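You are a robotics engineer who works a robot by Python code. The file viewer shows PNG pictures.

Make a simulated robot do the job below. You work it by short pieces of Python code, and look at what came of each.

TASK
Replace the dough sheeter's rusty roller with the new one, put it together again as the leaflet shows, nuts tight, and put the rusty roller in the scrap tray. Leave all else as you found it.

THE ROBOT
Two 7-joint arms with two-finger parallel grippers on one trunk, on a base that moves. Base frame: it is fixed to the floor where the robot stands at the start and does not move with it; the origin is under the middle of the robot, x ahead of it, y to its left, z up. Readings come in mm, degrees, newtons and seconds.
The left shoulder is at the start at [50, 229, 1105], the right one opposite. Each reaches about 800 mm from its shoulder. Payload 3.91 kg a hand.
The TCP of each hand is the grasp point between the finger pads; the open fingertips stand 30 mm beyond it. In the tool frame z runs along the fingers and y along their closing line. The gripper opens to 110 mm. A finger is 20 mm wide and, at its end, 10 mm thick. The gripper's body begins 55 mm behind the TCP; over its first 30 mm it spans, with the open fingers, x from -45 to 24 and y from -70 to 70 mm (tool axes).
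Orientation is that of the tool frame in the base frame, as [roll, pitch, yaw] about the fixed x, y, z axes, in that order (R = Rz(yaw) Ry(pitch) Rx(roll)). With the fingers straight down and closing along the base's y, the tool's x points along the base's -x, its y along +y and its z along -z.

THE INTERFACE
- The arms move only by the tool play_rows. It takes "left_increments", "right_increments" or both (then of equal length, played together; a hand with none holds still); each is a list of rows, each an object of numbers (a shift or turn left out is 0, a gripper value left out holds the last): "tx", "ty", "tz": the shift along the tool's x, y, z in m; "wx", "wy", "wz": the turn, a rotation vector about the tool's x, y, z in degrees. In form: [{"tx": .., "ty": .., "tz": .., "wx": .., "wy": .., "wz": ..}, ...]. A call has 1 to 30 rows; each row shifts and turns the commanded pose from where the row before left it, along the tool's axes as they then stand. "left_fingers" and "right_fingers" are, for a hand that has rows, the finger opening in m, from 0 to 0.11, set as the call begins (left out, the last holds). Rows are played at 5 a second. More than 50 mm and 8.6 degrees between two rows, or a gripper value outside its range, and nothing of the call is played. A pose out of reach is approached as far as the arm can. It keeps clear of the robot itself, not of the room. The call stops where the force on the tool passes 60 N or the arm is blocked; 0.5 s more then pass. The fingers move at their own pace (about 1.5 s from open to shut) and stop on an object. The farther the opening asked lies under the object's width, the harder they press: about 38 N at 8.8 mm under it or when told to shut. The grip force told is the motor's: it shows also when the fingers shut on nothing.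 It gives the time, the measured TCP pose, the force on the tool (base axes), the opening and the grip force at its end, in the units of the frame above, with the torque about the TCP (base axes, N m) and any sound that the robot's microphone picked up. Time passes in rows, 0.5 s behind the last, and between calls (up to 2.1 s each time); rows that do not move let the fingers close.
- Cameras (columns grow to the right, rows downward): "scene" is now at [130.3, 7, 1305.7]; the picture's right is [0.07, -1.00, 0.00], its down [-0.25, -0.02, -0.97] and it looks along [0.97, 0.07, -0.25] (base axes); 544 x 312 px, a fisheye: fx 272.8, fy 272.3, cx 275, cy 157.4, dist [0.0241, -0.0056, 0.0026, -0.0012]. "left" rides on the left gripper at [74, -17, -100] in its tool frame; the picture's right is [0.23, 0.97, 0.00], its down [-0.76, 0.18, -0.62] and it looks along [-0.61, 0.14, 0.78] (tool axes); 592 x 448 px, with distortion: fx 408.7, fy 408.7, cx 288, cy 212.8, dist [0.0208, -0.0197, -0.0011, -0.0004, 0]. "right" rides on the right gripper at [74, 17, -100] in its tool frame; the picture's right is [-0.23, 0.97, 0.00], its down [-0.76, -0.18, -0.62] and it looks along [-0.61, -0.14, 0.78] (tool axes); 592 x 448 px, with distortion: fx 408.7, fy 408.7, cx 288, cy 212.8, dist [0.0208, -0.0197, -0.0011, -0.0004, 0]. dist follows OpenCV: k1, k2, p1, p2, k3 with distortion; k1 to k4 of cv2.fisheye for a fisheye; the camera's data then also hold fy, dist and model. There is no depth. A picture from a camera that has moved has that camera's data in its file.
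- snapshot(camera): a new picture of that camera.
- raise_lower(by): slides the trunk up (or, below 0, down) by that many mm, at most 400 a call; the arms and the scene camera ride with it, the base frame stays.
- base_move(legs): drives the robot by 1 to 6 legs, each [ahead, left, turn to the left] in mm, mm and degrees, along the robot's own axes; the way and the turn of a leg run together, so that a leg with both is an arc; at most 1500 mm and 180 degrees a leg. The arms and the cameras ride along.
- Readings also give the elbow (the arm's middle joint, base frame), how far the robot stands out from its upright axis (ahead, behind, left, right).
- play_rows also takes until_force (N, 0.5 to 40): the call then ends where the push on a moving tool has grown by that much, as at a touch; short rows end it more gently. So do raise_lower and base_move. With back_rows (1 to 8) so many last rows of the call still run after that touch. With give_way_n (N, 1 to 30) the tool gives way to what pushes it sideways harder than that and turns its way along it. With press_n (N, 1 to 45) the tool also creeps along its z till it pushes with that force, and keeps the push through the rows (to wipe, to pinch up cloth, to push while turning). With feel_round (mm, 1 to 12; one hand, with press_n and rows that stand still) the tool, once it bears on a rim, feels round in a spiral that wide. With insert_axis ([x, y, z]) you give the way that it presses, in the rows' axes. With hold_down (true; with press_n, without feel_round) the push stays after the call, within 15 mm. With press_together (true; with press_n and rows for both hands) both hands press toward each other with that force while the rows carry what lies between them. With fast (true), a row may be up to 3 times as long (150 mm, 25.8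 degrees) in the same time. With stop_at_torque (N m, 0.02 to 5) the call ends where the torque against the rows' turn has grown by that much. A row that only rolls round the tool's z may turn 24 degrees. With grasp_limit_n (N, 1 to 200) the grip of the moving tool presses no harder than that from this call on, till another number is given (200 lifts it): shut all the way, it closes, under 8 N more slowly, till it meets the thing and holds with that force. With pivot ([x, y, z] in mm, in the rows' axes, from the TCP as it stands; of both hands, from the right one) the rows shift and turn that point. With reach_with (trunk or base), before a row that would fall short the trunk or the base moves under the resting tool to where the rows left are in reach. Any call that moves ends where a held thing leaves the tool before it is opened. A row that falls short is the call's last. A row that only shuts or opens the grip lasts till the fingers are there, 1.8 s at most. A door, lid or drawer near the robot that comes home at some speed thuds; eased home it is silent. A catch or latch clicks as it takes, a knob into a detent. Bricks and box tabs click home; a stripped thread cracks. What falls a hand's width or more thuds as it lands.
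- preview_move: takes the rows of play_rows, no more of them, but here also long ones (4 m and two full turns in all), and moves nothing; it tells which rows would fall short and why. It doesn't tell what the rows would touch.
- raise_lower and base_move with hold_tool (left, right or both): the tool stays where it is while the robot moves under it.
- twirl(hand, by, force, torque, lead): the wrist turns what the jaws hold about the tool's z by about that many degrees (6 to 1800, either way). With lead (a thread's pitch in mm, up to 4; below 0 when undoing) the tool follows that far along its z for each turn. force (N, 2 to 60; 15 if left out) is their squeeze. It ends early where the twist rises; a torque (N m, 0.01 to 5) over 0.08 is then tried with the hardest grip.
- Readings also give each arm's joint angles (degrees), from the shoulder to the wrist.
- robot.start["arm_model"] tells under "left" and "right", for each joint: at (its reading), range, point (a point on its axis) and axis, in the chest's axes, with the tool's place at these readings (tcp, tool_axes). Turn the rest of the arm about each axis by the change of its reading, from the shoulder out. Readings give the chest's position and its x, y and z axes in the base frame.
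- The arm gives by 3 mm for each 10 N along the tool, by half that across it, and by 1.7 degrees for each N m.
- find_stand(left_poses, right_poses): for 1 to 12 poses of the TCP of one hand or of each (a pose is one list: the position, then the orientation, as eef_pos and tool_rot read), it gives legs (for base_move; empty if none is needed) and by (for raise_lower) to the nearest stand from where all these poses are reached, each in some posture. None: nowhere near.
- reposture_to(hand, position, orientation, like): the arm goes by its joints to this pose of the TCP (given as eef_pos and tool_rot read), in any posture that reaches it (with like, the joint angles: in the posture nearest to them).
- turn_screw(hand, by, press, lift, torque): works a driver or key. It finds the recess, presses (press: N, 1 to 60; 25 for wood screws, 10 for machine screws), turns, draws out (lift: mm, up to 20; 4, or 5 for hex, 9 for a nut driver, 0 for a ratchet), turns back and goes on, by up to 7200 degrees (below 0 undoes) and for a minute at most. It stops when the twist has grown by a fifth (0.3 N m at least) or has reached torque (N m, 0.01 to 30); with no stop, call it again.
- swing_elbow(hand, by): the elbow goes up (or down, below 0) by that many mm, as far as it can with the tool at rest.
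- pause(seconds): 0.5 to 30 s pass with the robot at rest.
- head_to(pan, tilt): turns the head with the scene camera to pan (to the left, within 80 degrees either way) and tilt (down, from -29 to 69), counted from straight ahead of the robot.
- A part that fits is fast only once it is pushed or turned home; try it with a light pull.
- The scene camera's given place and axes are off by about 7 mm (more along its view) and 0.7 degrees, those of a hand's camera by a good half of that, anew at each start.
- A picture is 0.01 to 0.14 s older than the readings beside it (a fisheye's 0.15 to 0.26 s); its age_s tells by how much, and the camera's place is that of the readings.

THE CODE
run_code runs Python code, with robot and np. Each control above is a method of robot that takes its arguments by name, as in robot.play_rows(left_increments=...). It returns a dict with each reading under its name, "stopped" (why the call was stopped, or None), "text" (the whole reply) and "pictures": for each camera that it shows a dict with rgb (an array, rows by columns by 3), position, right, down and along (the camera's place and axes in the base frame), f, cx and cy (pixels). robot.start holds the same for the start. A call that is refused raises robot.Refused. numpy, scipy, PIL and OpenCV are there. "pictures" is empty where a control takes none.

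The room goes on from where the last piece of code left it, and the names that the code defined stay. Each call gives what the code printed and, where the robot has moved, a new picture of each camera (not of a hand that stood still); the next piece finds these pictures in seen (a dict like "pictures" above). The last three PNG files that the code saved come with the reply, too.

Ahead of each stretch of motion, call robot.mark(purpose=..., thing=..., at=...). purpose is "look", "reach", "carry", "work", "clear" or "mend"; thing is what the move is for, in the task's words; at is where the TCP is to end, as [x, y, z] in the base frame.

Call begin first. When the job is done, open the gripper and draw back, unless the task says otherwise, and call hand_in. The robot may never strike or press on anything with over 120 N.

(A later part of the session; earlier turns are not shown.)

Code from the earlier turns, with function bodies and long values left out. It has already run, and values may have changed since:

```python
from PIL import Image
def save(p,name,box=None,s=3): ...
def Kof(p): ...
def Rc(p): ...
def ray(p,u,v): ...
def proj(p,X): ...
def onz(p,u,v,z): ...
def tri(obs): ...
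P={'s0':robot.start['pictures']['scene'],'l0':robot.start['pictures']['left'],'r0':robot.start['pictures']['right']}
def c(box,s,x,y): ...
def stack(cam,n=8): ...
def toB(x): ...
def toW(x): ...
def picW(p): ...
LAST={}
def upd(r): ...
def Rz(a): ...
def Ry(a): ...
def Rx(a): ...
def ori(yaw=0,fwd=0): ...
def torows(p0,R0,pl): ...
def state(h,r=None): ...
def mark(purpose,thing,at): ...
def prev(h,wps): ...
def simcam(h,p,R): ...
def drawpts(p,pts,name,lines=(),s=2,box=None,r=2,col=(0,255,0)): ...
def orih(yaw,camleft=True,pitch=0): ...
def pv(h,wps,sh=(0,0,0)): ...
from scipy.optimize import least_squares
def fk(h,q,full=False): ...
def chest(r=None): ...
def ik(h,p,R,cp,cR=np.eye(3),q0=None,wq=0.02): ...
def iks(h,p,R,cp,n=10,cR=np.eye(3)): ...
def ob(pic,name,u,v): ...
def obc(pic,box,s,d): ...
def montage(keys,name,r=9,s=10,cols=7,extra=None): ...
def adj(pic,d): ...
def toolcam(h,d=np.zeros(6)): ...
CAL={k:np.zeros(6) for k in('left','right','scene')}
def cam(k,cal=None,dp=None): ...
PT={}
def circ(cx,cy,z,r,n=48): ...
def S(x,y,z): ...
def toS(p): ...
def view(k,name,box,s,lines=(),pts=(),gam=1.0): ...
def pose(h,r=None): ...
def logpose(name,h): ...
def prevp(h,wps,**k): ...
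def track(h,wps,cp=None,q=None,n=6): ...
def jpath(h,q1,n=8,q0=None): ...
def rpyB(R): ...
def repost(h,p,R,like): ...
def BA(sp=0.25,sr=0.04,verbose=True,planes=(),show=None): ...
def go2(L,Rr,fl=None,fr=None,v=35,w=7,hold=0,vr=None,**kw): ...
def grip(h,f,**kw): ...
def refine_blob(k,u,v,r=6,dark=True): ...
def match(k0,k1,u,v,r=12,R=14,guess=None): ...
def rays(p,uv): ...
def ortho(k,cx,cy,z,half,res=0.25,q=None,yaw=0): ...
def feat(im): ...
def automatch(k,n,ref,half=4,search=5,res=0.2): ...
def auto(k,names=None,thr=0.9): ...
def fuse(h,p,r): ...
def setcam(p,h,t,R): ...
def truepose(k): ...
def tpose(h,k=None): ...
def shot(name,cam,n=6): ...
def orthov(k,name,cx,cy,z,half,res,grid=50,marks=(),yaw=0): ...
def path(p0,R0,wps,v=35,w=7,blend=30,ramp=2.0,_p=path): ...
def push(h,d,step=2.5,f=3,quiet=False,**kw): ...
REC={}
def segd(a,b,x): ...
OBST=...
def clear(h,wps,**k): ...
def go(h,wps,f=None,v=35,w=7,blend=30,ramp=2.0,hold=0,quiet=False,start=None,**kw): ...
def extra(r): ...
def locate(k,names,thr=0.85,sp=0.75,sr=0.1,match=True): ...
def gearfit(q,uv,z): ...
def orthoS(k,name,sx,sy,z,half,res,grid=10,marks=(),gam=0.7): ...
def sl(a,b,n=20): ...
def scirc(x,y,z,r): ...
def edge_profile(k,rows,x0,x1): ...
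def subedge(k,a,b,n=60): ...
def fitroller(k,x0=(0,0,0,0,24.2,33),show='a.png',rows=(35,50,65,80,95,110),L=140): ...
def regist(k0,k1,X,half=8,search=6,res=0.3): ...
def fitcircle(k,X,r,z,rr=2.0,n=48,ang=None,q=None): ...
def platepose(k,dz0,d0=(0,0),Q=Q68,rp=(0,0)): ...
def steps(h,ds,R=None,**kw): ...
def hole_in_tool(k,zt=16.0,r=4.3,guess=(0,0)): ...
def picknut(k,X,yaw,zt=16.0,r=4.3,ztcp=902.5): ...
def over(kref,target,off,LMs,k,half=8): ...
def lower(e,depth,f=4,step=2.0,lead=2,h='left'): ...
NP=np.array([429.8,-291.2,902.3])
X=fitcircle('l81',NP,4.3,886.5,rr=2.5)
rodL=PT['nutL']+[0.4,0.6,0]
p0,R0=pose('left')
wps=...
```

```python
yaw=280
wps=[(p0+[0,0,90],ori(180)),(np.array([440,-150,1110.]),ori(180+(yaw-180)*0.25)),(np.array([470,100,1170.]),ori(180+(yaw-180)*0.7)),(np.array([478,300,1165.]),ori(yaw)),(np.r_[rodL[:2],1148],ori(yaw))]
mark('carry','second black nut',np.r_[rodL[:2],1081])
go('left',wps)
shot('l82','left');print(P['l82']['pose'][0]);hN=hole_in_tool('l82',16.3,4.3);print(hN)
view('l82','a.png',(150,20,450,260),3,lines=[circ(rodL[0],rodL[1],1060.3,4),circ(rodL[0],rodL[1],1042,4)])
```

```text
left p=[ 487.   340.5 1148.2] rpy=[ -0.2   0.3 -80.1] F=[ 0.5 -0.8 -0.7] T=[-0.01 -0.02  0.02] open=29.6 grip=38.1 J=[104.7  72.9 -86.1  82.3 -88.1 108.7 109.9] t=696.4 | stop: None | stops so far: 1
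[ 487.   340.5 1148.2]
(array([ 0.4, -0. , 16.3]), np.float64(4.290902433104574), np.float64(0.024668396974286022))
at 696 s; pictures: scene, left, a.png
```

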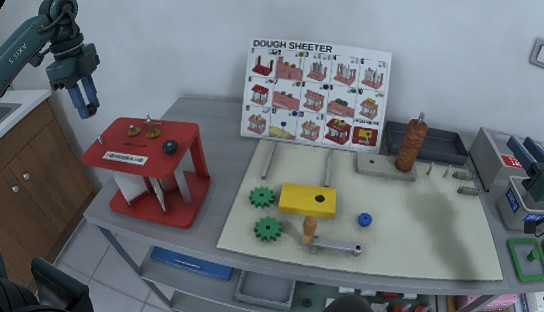

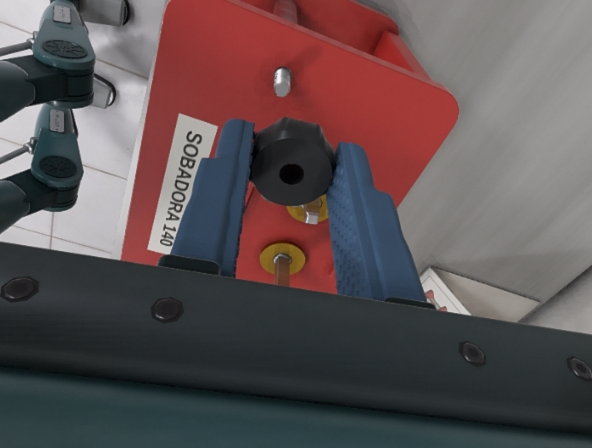

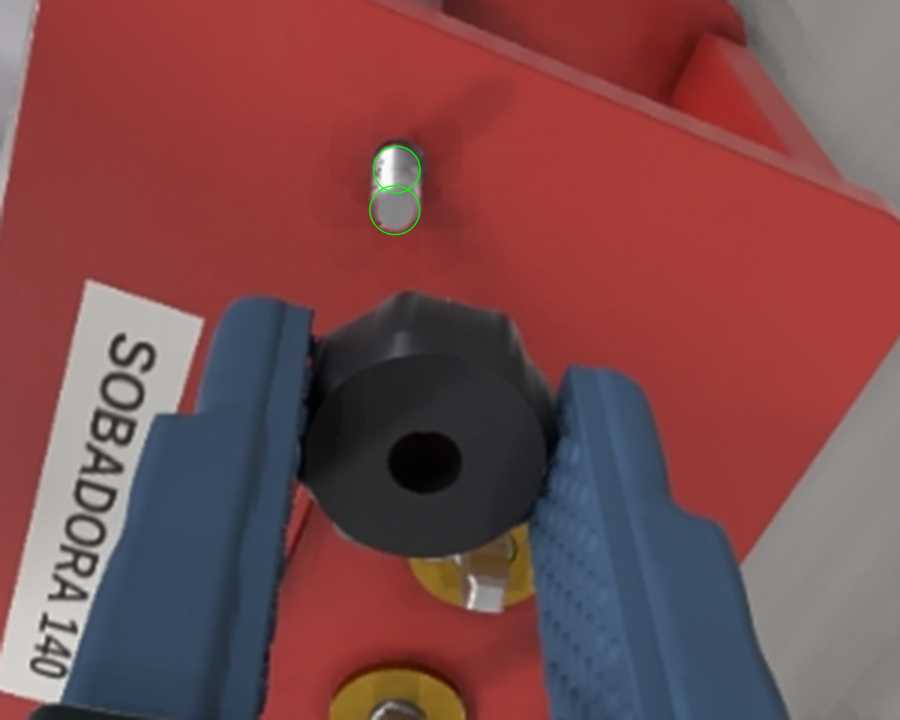

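```python
f1=fitcircle('l82',rodL,3.9,1060.3,rr=1.2,ang=np.arange(-200,20,6));print(f1)
rod=f1[0]
view('l82','a.png',(262,55,302,105),16,lines=[circ(rod[0],rod[1],1060.3,f1[1]),circ(rod[0],rod[1],1042,4)])
orthov('l82','b.png',500,320,1042,(100,70),0.25,grid=20)
```

```text
(array([ 481.8,  340.6, 1060.3]), np.float64(3.064682264921181), np.float64(0.087855020148226))
at 696 s; pictures: a.png, b.png
```

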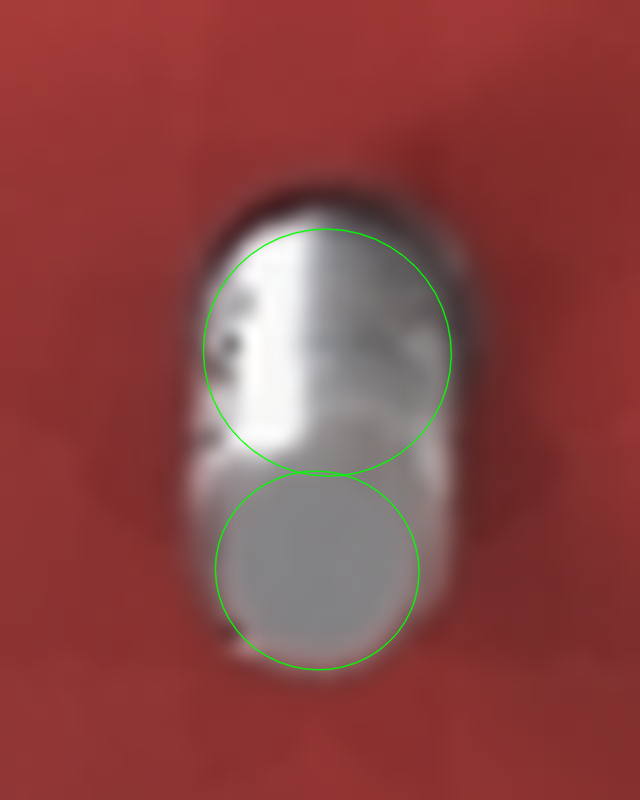

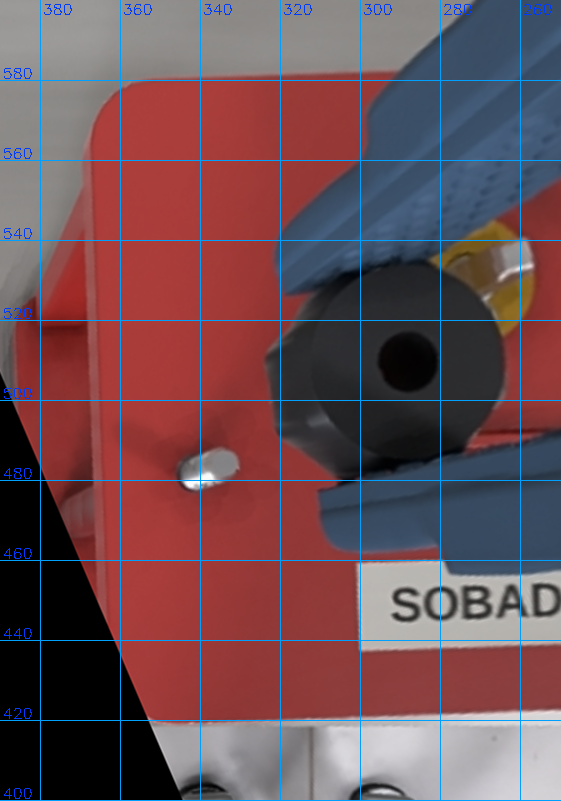

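```python
off=np.r_[hN[0][:2],34.0]
Rn=ori(280);tp=np.r_[rod[:2],1097.5]-np.r_[(Rn@off)[:2],0]
go('left',[(tp+[0,0,25],Rn),(tp,Rn)],v=16,start=P['l82']['pose'])
shot('l83','left')
LMs=[np.array([437.5,299.5,1042.]),np.array([446,292,1042.]),np.array([575,361,1042.])]
e=over('l82',rod,off,LMs,'l83');print([regist('l82','l83',X,8,5,0.25) for X in LMs])
view('l83','a.png',(150,20,450,260),3,lines=[circ(rod[0],rod[1],1060.3,4),circ(rod[0],rod[1],1042,4)])
```

```text
left p=[ 482.5  339.5 1097. ] rpy=[  0.4  -0.3 -80.1] F=[0.5 0.4 0.1] T=[-0.01  0.04  0.  ] open=29.6 grip=37.4 J=[ 98.8  76.4 -87.5  86.8 -88.4 100.8 110.7] t=697.9 | stop: None | stops so far: 1
regs [[-0.39 -0.76  1.  ]
 [-0.53 -0.98  0.98]] need [-1.27  0.03  0.  ] z 1097.0199311215752
[array([-0.4, -0.8,  1. ]), array([-0.5, -0.8,  0.9]), array([-0.5, -1. ,  1. ])]
at 698 s; pictures: scene, left, a.png
```

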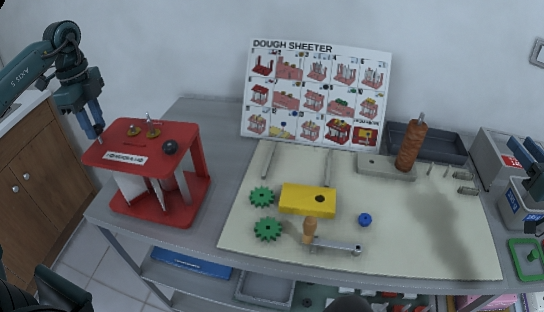

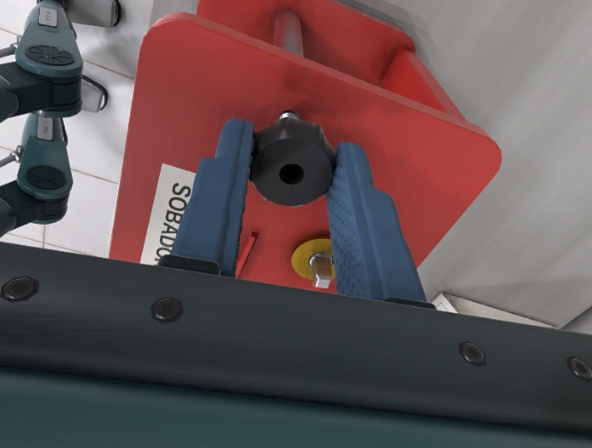

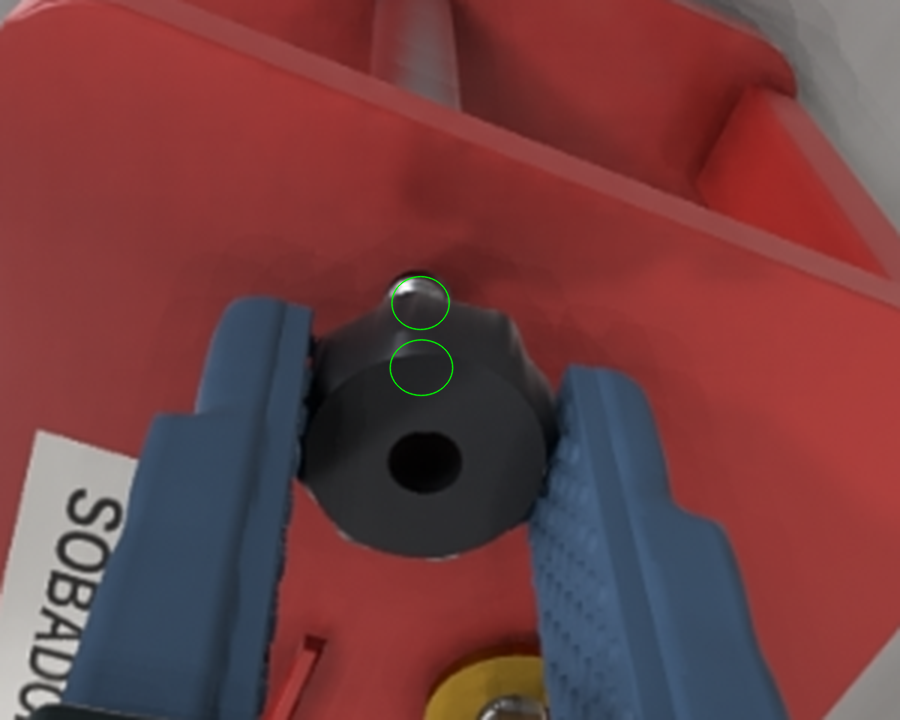

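```python
r=lower(e,22,f=5)
shot('l84','left');print(P['l84']['pose'][0],hole_in_tool('l84',16.3,4.3))
view('l84','a.png',(150,20,450,260),3,gam=0.7)
```

```text
left p=[ 481.6  338.8 1082.8] rpy=[  0.5  -0.2 -80.1] F=[2.8 1.  0.3] T=[ 0.03 -0.06  0.01] open=29.6 grip=38.2 J=[ 97.   77.3 -88.   88.  -88.7  98.4 110.9] t=700.5 | stop: stopped in row 11 (left hand): the force on the tool changed by as much as was asked; the commanded pose now lies on the row's line, as far along as the tool got stops so far: 1
[ 481.6  338.8 1082.8] (array([ 0.3,  0.1, 16.3]), np.float64(4.29285746951617), np.float64(0.03775598589067286))
at 701 s; pictures: scene, right, left, a.png
```

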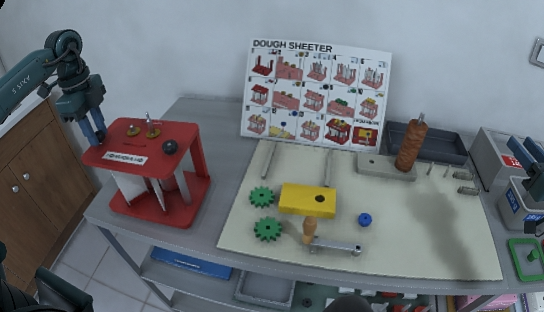

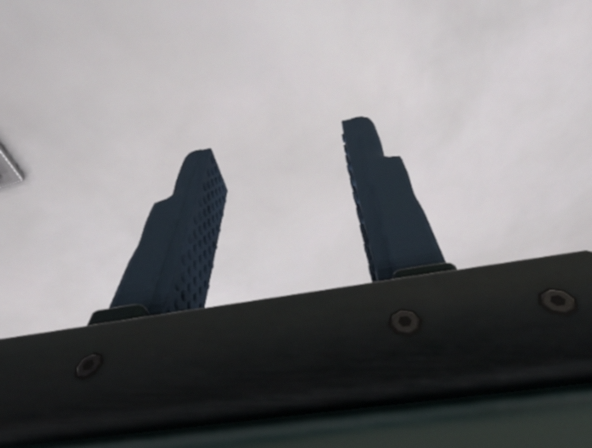

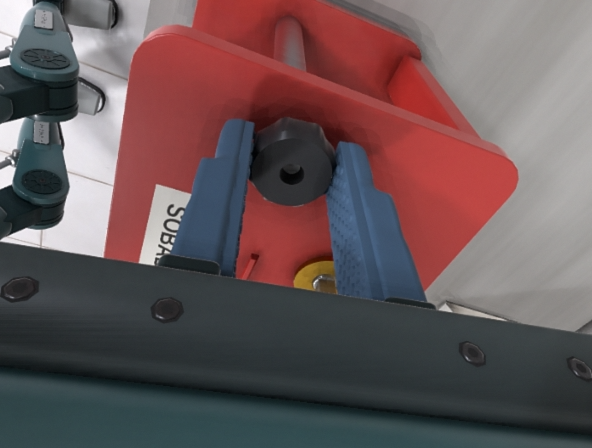

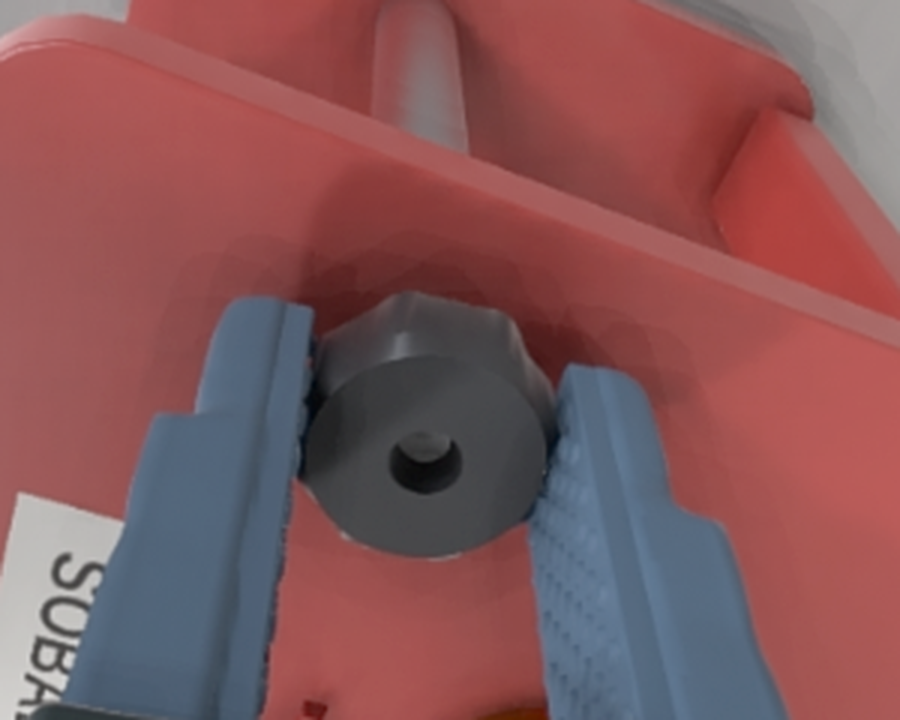

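```python
mark('work','second black nut',np.r_[rod[:2],1076.5])
r=upd(robot.twirl(hand='left',by=1800,force=18,torque=0.9,lead=1.3));print(state('left'),r['stopped'],extra(r))
shot('l85','left');view('l85','a.png',(150,20,450,260),3,gam=0.7)
```

```text
left p=[ 481.5  340.2 1078.8] rpy=[-0.1  0.5 19.5] F=[ 1.3 -1.2 -1. ] T=[-0.03  0.04 -0.02] open=46.0 grip=0.0 J=[  63.6   72.9  -46.2   87.   -98.5  108.2 -150.5] t=761.7 None stops so far: 1 | fingers rolled: 1160.0 | strokes: 7
at 762 s; pictures: scene, right, left, a.png
```

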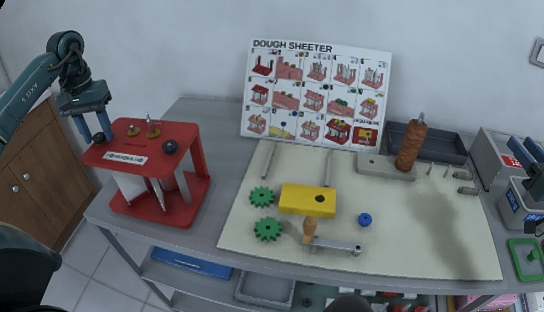

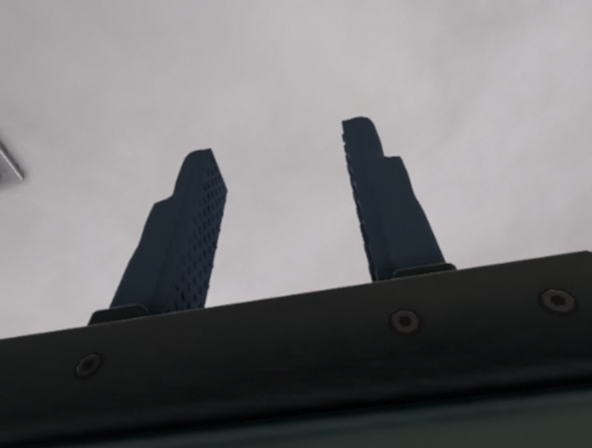

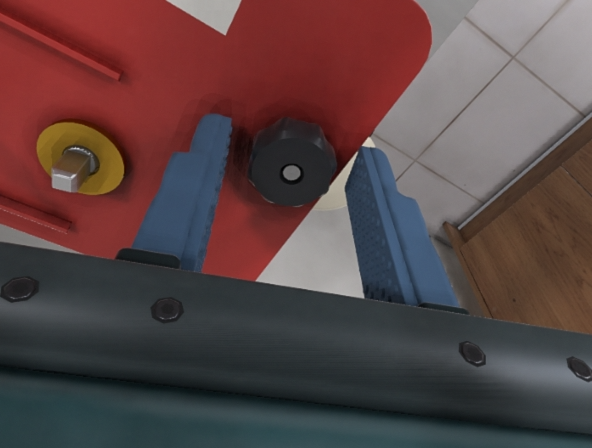

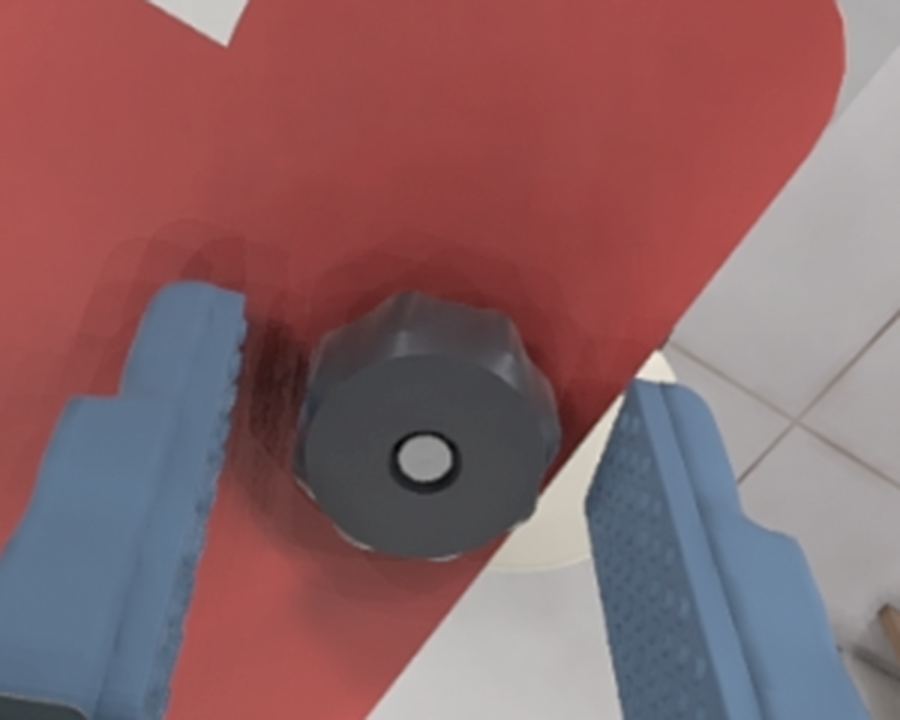

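```python
r=upd(robot.twirl(hand='left',by=900,force=18,torque=0.9,lead=1.3));print(state('left'),r['stopped'],extra(r))
shot('l86','left');view('l86','a.png',(150,20,450,260),3,gam=0.7)
```

```text
left p=[ 481.1  340.  1077.2] rpy=[  0.2   0.2 134.6] F=[-0.  -0.9  0.9] T=[ 0.    0.01 -0.01] open=46.9 grip=0.1 J=[  59.1   72.   -40.3   87.5 -100.3  109.3  -35.5] t=807.4 it turns too hard, or the strokes slip, at about 0.79 N m stops so far: 1 | fingers rolled: 399.0 | strokes: 5
at 807 s; pictures: scene, left, a.png
```

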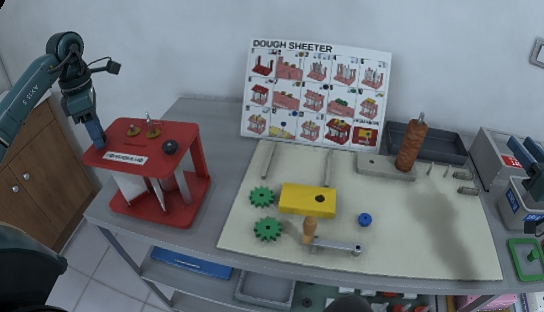

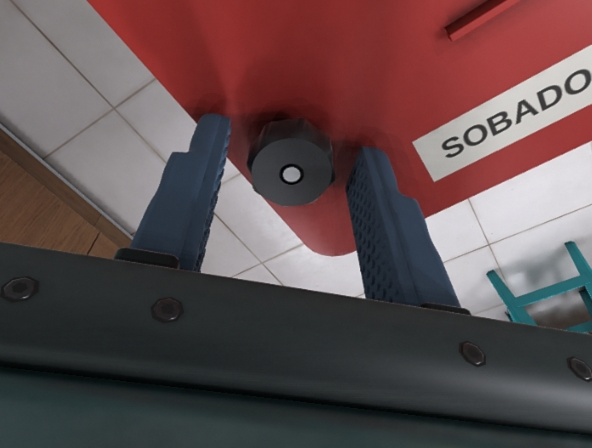

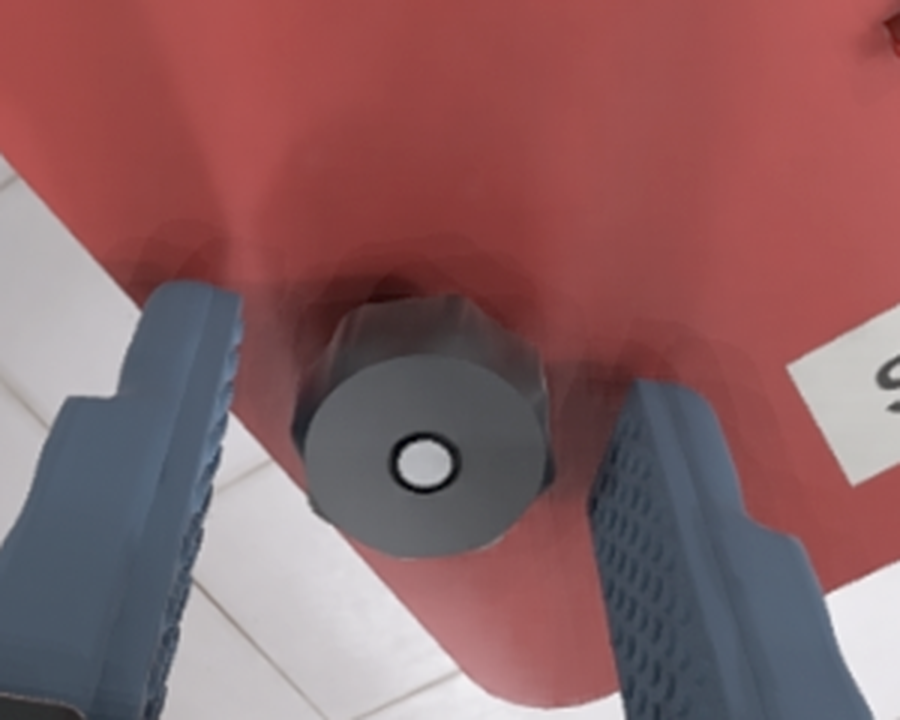

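```python
a=np.array(Image.fromarray(P['l80']['rgb']).crop((230,100,360,220)).resize((650,600),Image.LANCZOS));b=np.array(Image.fromarray(P['l86']['rgb']).crop((230,100,360,220)).resize((650,600),Image.LANCZOS))
Image.fromarray((255*(np.hstack([a,b])/255)**0.7).astype(np.uint8)).save('a.png')
for k in ('l80','l86'):
    print(k,P[k]['pose'][0],hole_in_tool(k,16,4.3))
orthov('l85','b.png',528.6,273.8,1060,15,0.05,grid=5)
orthov('l79','c.png',530,247,1060,(20,45),0.08,grid=10)
```

```text
l80 [ 487.8  150.  1075. ] (array([-0.9,  0.2, 16. ]), np.float64(3.0550873743808182), np.float64(0.03072674016827892))
l86 [ 481.1  340.  1077.2] (array([ 0.4, -0.1, 16. ]), np.float64(3.055124570948153), np.float64(0.03192613440540204))
at 807 s; pictures: a.png, b.png, c.png
```

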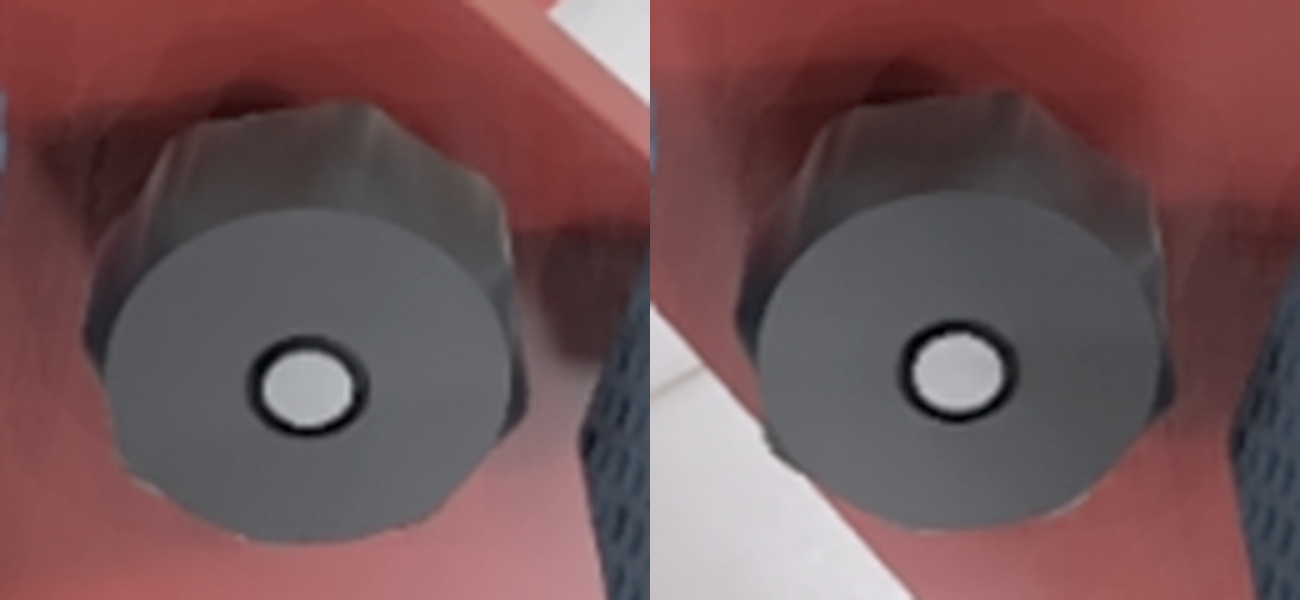

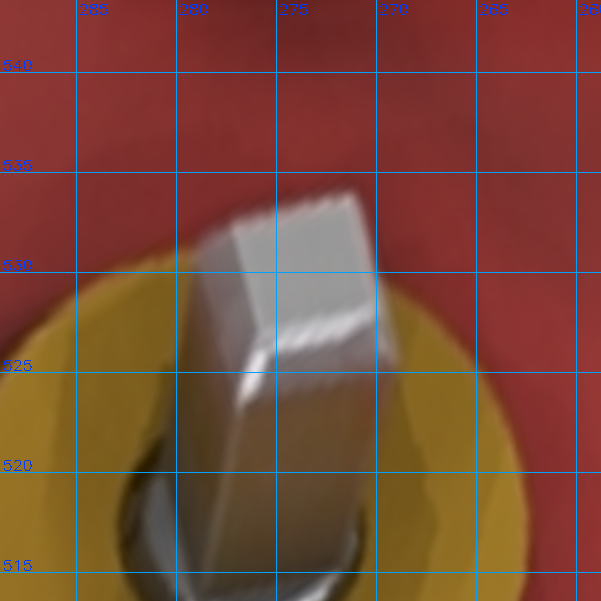

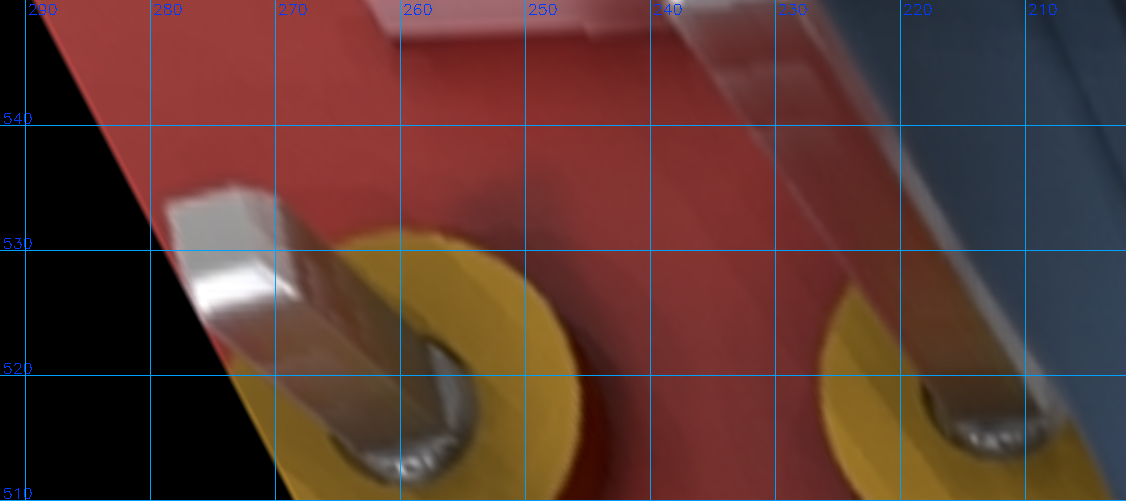

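```python
OBST['nutL']=np.array([481,340,1061.])
GL=REC['gearL_park'][0].copy();GL[2]=900.2
p0,R0=pose('left')
wps=[(p0+[0,0,68],R0),(np.array([505,230,1160.]),ori(120)),(np.array([545,30,1130.]),ori(95)),(GL+[0,0,130],ori(91)),(GL+[0,0,26],ori(91))]
clear('left',wps+[(GL,ori(91))]);prevp('left',wps+[(GL,ori(91))])
orthov('l79','a.png',510,-25,881,(90,60),0.2,grid=20)
```

```text
clear {'stud': 133, 'nutR': 88, 'plateFR': 100, 'plateBR': 127, 'nutL': 199} err 0.1 [  82.2   29.4 -101.    83.2  -95.2   74.5  -33.9]
20 every row is in reach
at 807 s; pictures: scene, a.png
```

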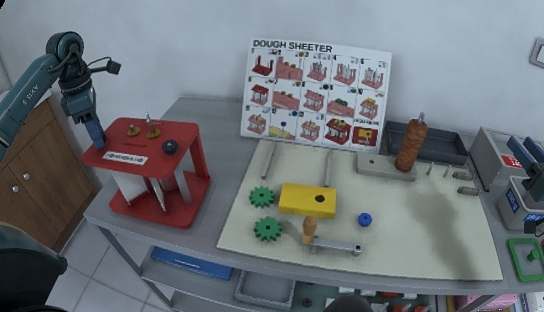

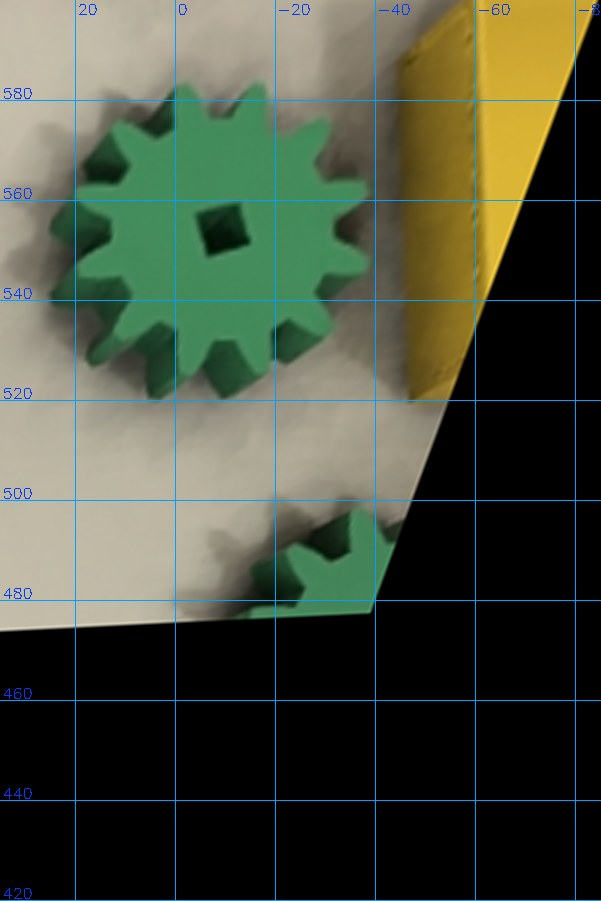

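```python
GL=np.array([553.9,-9.8,900.2])
mark('reach','gear for the new roller',GL)
wps=[(p0+[0,0,68],R0),(np.array([505,230,1170.]),ori(120)),(np.array([545,30,1130.]),ori(95)),(GL+[0,0,90],ori(91))]
go('left',wps,f=74)
clear('left',[(GL,ori(91))]);print(toW(np.array(LAST['left_elbow'])))
shot('l87','left')
orthov('l87','a.png',510,-25,881,(90,60),0.2,grid=20)
```

```text
left p=[556.6  -9.8 989.4] rpy=[ 0.1  0.1 91.4] F=[0.2 0.1 0.5] T=[-0.    0.04  0.02] open=73.8 grip=0.1 J=[ 85.8  32.  -90.1  87.2 -93.3  87.3 -33.2] t=811.4 | stop: None | stops so far: 1
clear {'stud': 131, 'nutR': 81, 'plateFR': 88, 'plateBR': 124, 'nutL': 190} err 0.0 [ 77.7  30.  -94.2  83.2 -99.5  78.5 -34.5]
[ 370.4  224.4 1196.2]
at 811 s; pictures: scene, left, a.png
```

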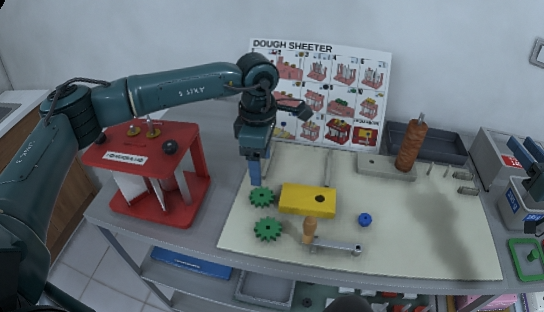

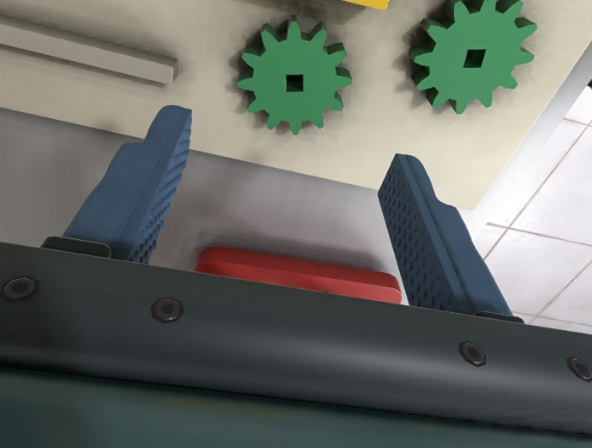

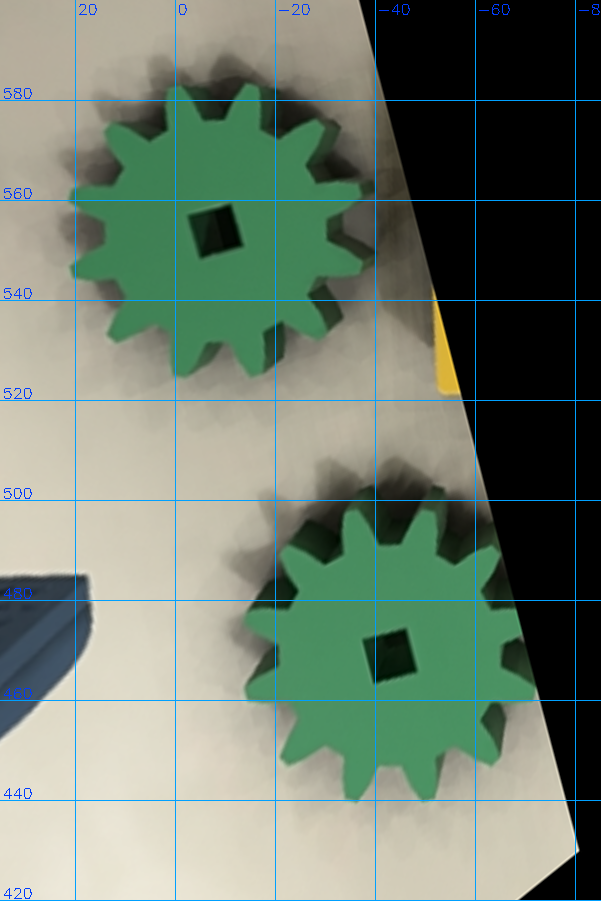

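```python
def elbowof(q,cp):
    return fk('left',q,cp)
for k,p in P.items():
    if p.get('cam')=='left' and 'pose' in p and p['pose'][0][2]<960 and -130<p['pose'][0][1]<30: print(k,p['pose'][0],p['q'],p['chest'][0])
def gearmask(k,cn,z,q=None,half=36,res=0.1):
    im=ortho(k,cn[0],cn[1],z,half,res).astype(float) if q is None else None
    return im
def gearpose(k,cn,z,q=None,ph0=15,show=None):
    # edges of the square bore in the top face
    q=q or cam(k);cn=np.array(cn[:2],float);ph=ph0;hw=4.6
    for it in range(4):
        pts=[];ns=[]
        for j in range(4):
            a=np.radians(ph+90*j);n=np.array([np.cos(a),np.sin(a)]);t=np.array([-n[1],n[0]])
            for s in np.linspace(-3,3,9):
                u=subedge(k,proj(q,np.r_[cn+(hw-1.6)*n+s*t,z])[0],proj(q,np.r_[cn+(hw+1.6)*n+s*t,z])[0]);pts.append(onz(q,*u,z)[:2]);ns.append(j)
        pts=np.array(pts);ns=np.array(ns)
        f=lambda x:(((pts-x[:2])*np.c_[np.cos(np.radians(x[2]+90*ns)),np.sin(np.radians(x[2]+90*ns))]).sum(1)-x[3])/0.1
        s=least_squares(f,np.r_[cn,ph,hw],loss='cauchy');cn=s.x[:2];ph=s.x[2];hw=s.x[3]
    return np.r_[cn,z],ph,hw,np.median(abs(s.fun))*0.1
print(gearpose('l87',(553.8,-8.2),880.5),gearpose('l87',(468.8,-43),880.5))
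```

```text
l25 [ 561.7 -114.5  904.4] [79.4, 12.9, -95.1, 71.3, -97.6, 79.7, -28.1] [  43.3 -148.7 1208.3]
l30 [469.5 -42.4 898.7] [75.9, 32.7, -96.3, 102.0, -104.5, 79.0, -18.3] [  43.7 -147.3 1217.9]
l34 [553.6 -10.4 899.9] [76.2, 29.9, -92.9, 82.6, -100.9, 78.9, -34.7] [  44.4 -148.6 1218.5]
(array([553.8,  -7.8, 880.5]), np.float64(16.011789404331264), np.float64(4.483525632032203), np.float64(0.06366254225976453)) (array([468.7, -42.8, 880.5]), np.float64(14.361085415548553), np.float64(4.562942896716139), np.float64(0.024672063390296373))
at 811 s; pictures: none, as the robot has not moved
```

```python
GL=np.array([553.8,-8.2,900.6])
go('left',[(GL+[0,0,35],ori(91)),(GL,ori(91))],v=20,start=P['l87']['pose'])
shot('l88','left');p_,R_=P['l88']['pose'];print(p_,gearpose('l88',GL,880.5))
g=gearpose('l88',GL,880.5)[0]
view('l88','a.png',(150,40,450,280),3,lines=[circ(g[0],g[1],880.5,30)])
```

```text
left p=[553.9  -7.  901.7] rpy=[ 0.2 -0.3 91. ] F=[-0.1 -0.  -0.6] T=[-0.03 -0.02  0.01] open=73.8 grip=0.1 J=[ 78.9  30.6 -95.4  83.8 -98.5  78.4 -34.4] t=813.0 | stop: None | stops so far: 1
[553.9  -7.  901.7] (array([553.5,  -7.9, 880.5]), np.float64(16.021735496951415), np.float64(4.5035385491106465), np.float64(0.0598376715784692))
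at 813 s; pictures: scene, left, a.png
```

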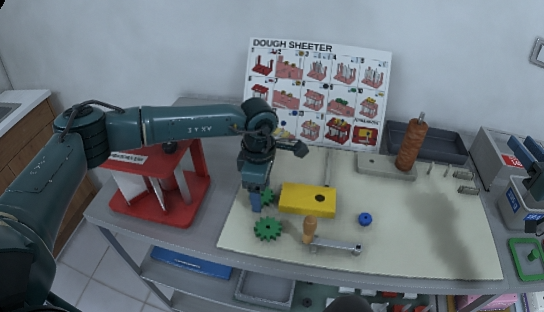

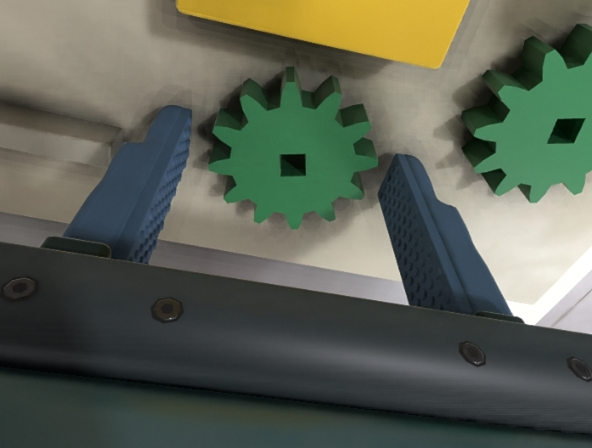

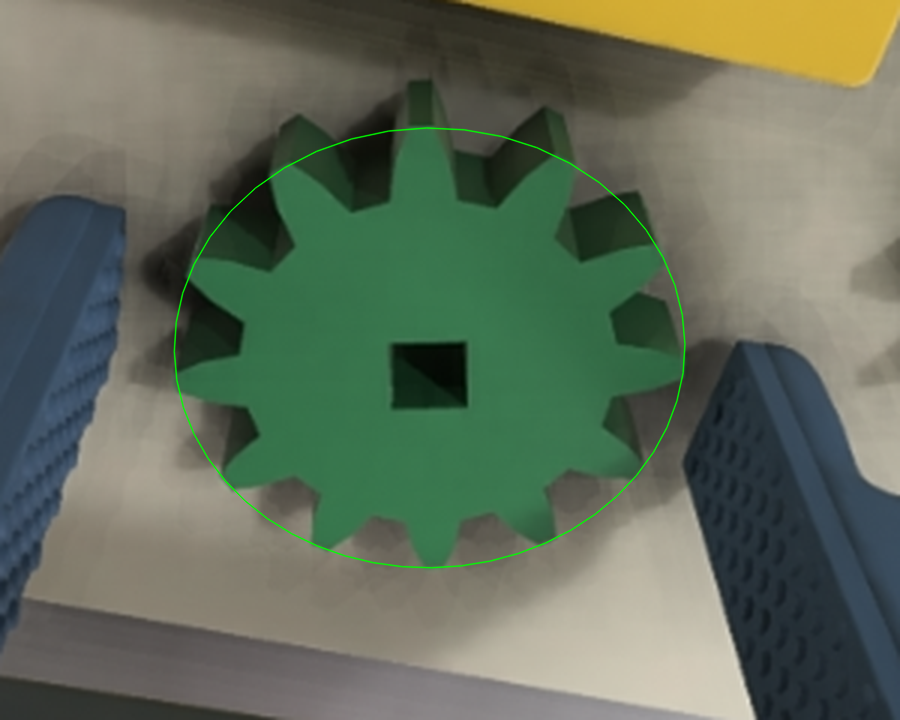

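```python
go('left',[p_+[-0.3,-0.8,-1.0]],f=51,hold=5,start=(p_,R_))
shot('l89','left');p_,R_=P['l89']['pose'];print(p_)
tc=toolcam('left',CAL['left'])
zt=p_[2]-880.5
gt=gearpose('l89',(0,0),zt,q=tc,ph0=-15);print(gt)
gt2=gearpose('l89',(0,0),zt,q=tc,ph0=15);print(gt2)
print(gearpose('l89',GL,880.5))
```

```text
left p=[552.6  -8.5 901.7] rpy=[ 0.2 -0.3 91. ] F=[ 0.1 -0.3 -0.1] T=[-0.03  0.01  0.  ] open=57.6 grip=23.3 J=[ 78.8  30.4 -95.4  83.8 -98.7  78.3 -34.2] t=814.3 | stop: None | stops so far: 1
[552.6  -8.5 901.7]
(array([-0.5,  0.4, 21.2]), np.float64(-14.728094338807947), np.float64(4.56167321106411), np.float64(0.032570376212477825))
(array([-0.5,  0.4, 21.2]), np.float64(-14.74090599482461), np.float64(4.560591910565237), np.float64(0.02766086694119574))
(array([552.1,  -7.9, 880.5]), np.float64(15.627773199897177), np.float64(4.573319002929071), np.float64(0.0379814661990987))
at 814 s; pictures: scene, left
```

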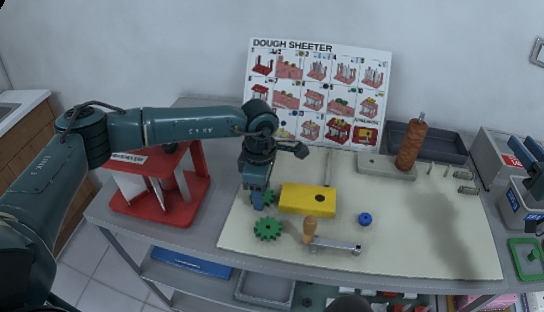

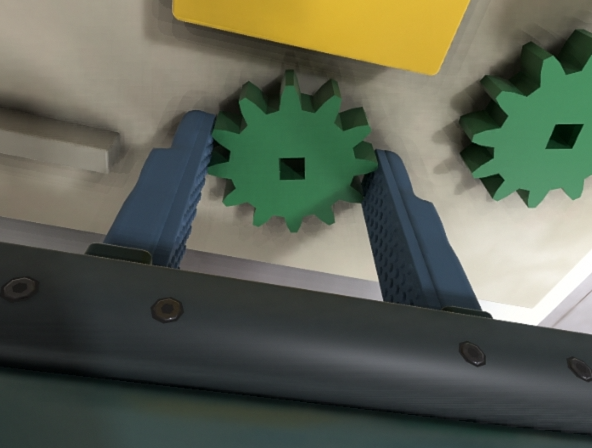

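```python
offG=np.array([-0.5,0.4,33.2]);SL=np.array([528.8,274.0,1061.]);Rn=ori(89.2)
mark('carry','gear for the new roller',np.r_[SL[:2],1081])
wps=[(p_+[0,0,140],ori(91)),(np.array([548,40,1150.]),ori(90)),(np.array([532,200,1180.]),Rn),(np.r_[SL[:2],1178],Rn)]
go('left',wps,start=(p_,R_))
shot('l90','left');print(P['l90']['pose'][0],gearpose('l90',(0,0),zt,q=tc,ph0=-15))
view('l90','a.png',(170,0,420,180),4,lines=[circ(SL[0],SL[1],1046,14),circ(SL[0],SL[1],1061,4)])
orthov('l90','b.png',529,250,1046,(45,55),0.1,grid=10)
```

```text
left p=[ 529.3  275.9 1174.7] rpy=[-0.1  0.2 88.8] F=[ 0.9  0.1 -0.4] T=[-0.02  0.01 -0.01] open=57.6 grip=22.7 J=[108.1  61.8 -87.9  78.3 -84.9 109.1 -73.5] t=818.3 | stop: None | stops so far: 1
[ 529.3  275.9 1174.7] (array([-0.8,  0.6, 21.2]), np.float64(-14.558840520948404), np.float64(4.341397053714273), np.float64(0.043695620362218524))
at 818 s; pictures: scene, left, a.png, b.png
```

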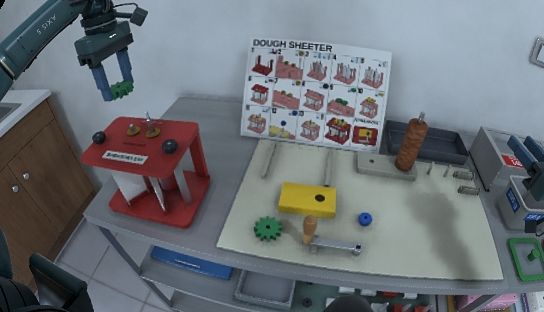

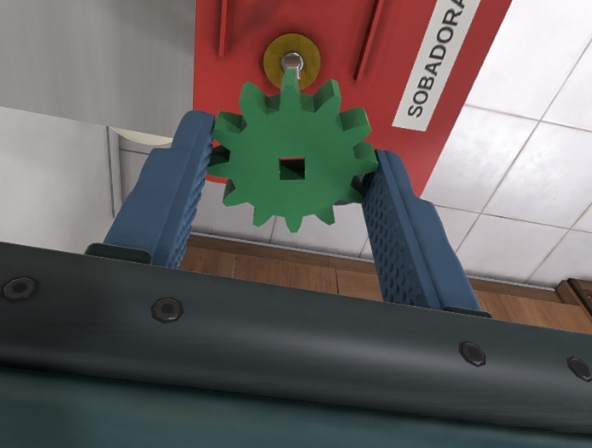

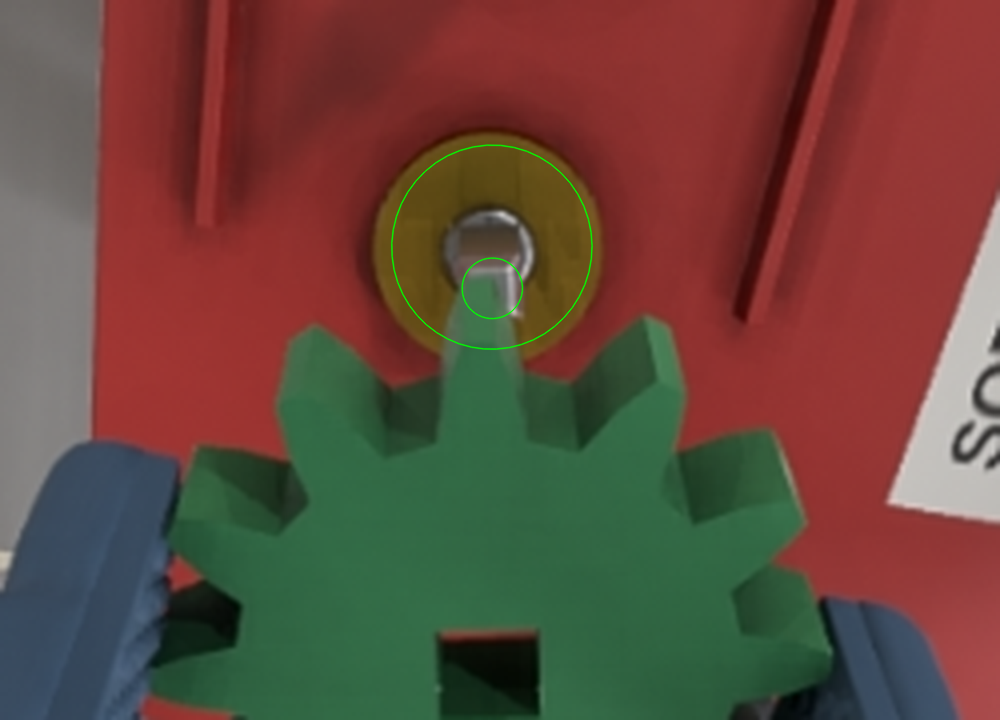

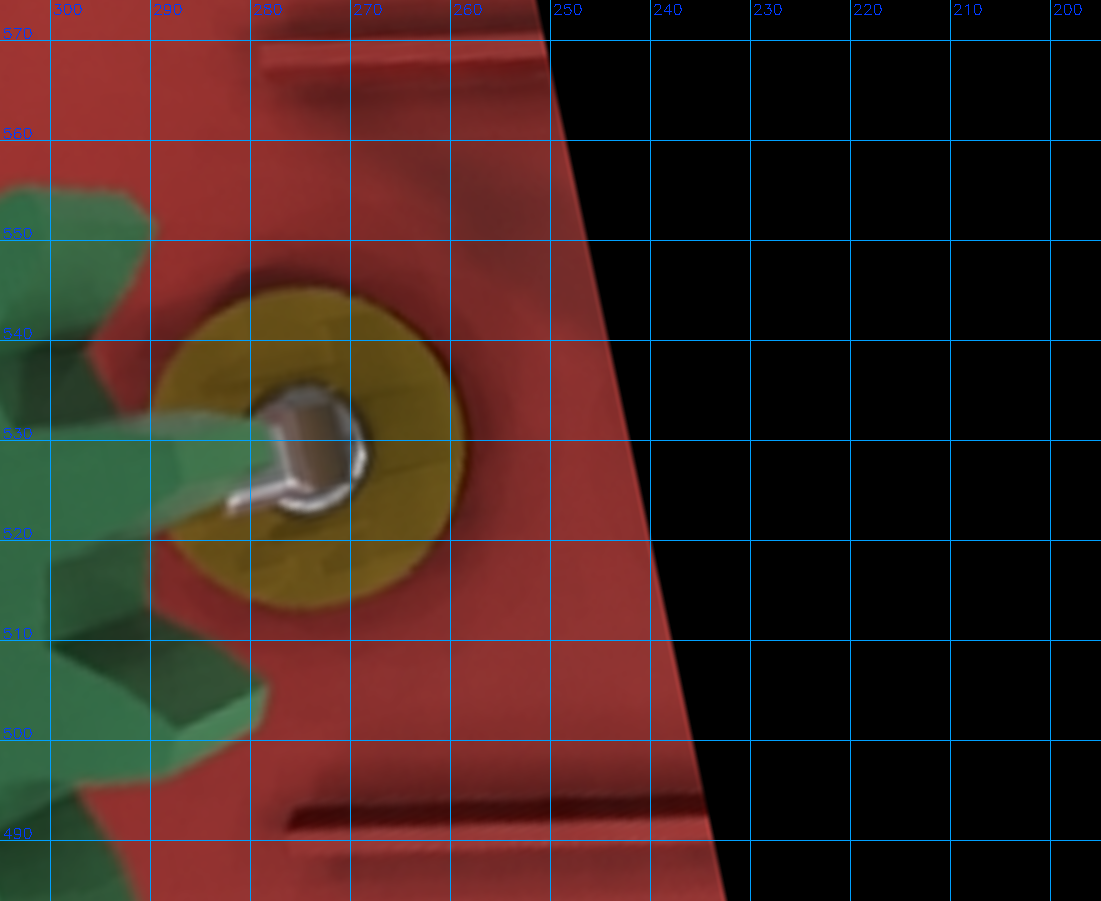

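```python
b=fitcircle('l90',SL,16,1046,rr=1.5,ang=np.arange(-190,10,6));print(b)
b2=fitcircle('l90',b[0],6,1046,rr=1.0,ang=np.arange(-180,0,6));print(b2)
SL=np.r_[b[0][:2]+[-0.2,0],1061]
tp=np.r_[SL[:2],1098]-np.r_[(Rn@offG)[:2],0]
go('left',[(tp+[0,0,30],Rn),(tp,Rn)],v=20,start=P['l90']['pose'])
shot('l91','left')
LMs=[np.array([458.7,299.2,1042.]),np.array([447,290,1042.]),np.array([490.5,276,1044.]),np.array([568,279,1044.])]
print([regist('l90','l91',X,8,5,0.25) for X in LMs])
e=over('l90',SL,offG,LMs,'l91')
```

```text
(array([ 529.2,  274.7, 1046. ]), np.float64(15.988912507094916), np.float64(0.061498905788883285))
(array([ 529. ,  274.7, 1046. ]), np.float64(6.0938583220896225), np.float64(0.07100373921800118))
left p=[ 528.9  273.6 1097.9] rpy=[-0.2  0.2 89.4] F=[-0.1 -0.5 -0.2] T=[ 0.02 -0.01  0.  ] open=57.6 grip=23.7 J=[ 99.7  65.4 -89.5  84.2 -86.7  99.4 -71.4] t=819.8 | stop: None | stops so far: 1
[array([ 0. , -1.5,  0.8]), array([ 0.2, -0.9,  1. ]), None, array([-0.3, -4.1,  0.2])]
regs [[ 0.21 -0.86  0.99]] need [ 0.59 -0.16  0.  ] z 1097.90924042984
at 820 s; pictures: scene, left
```

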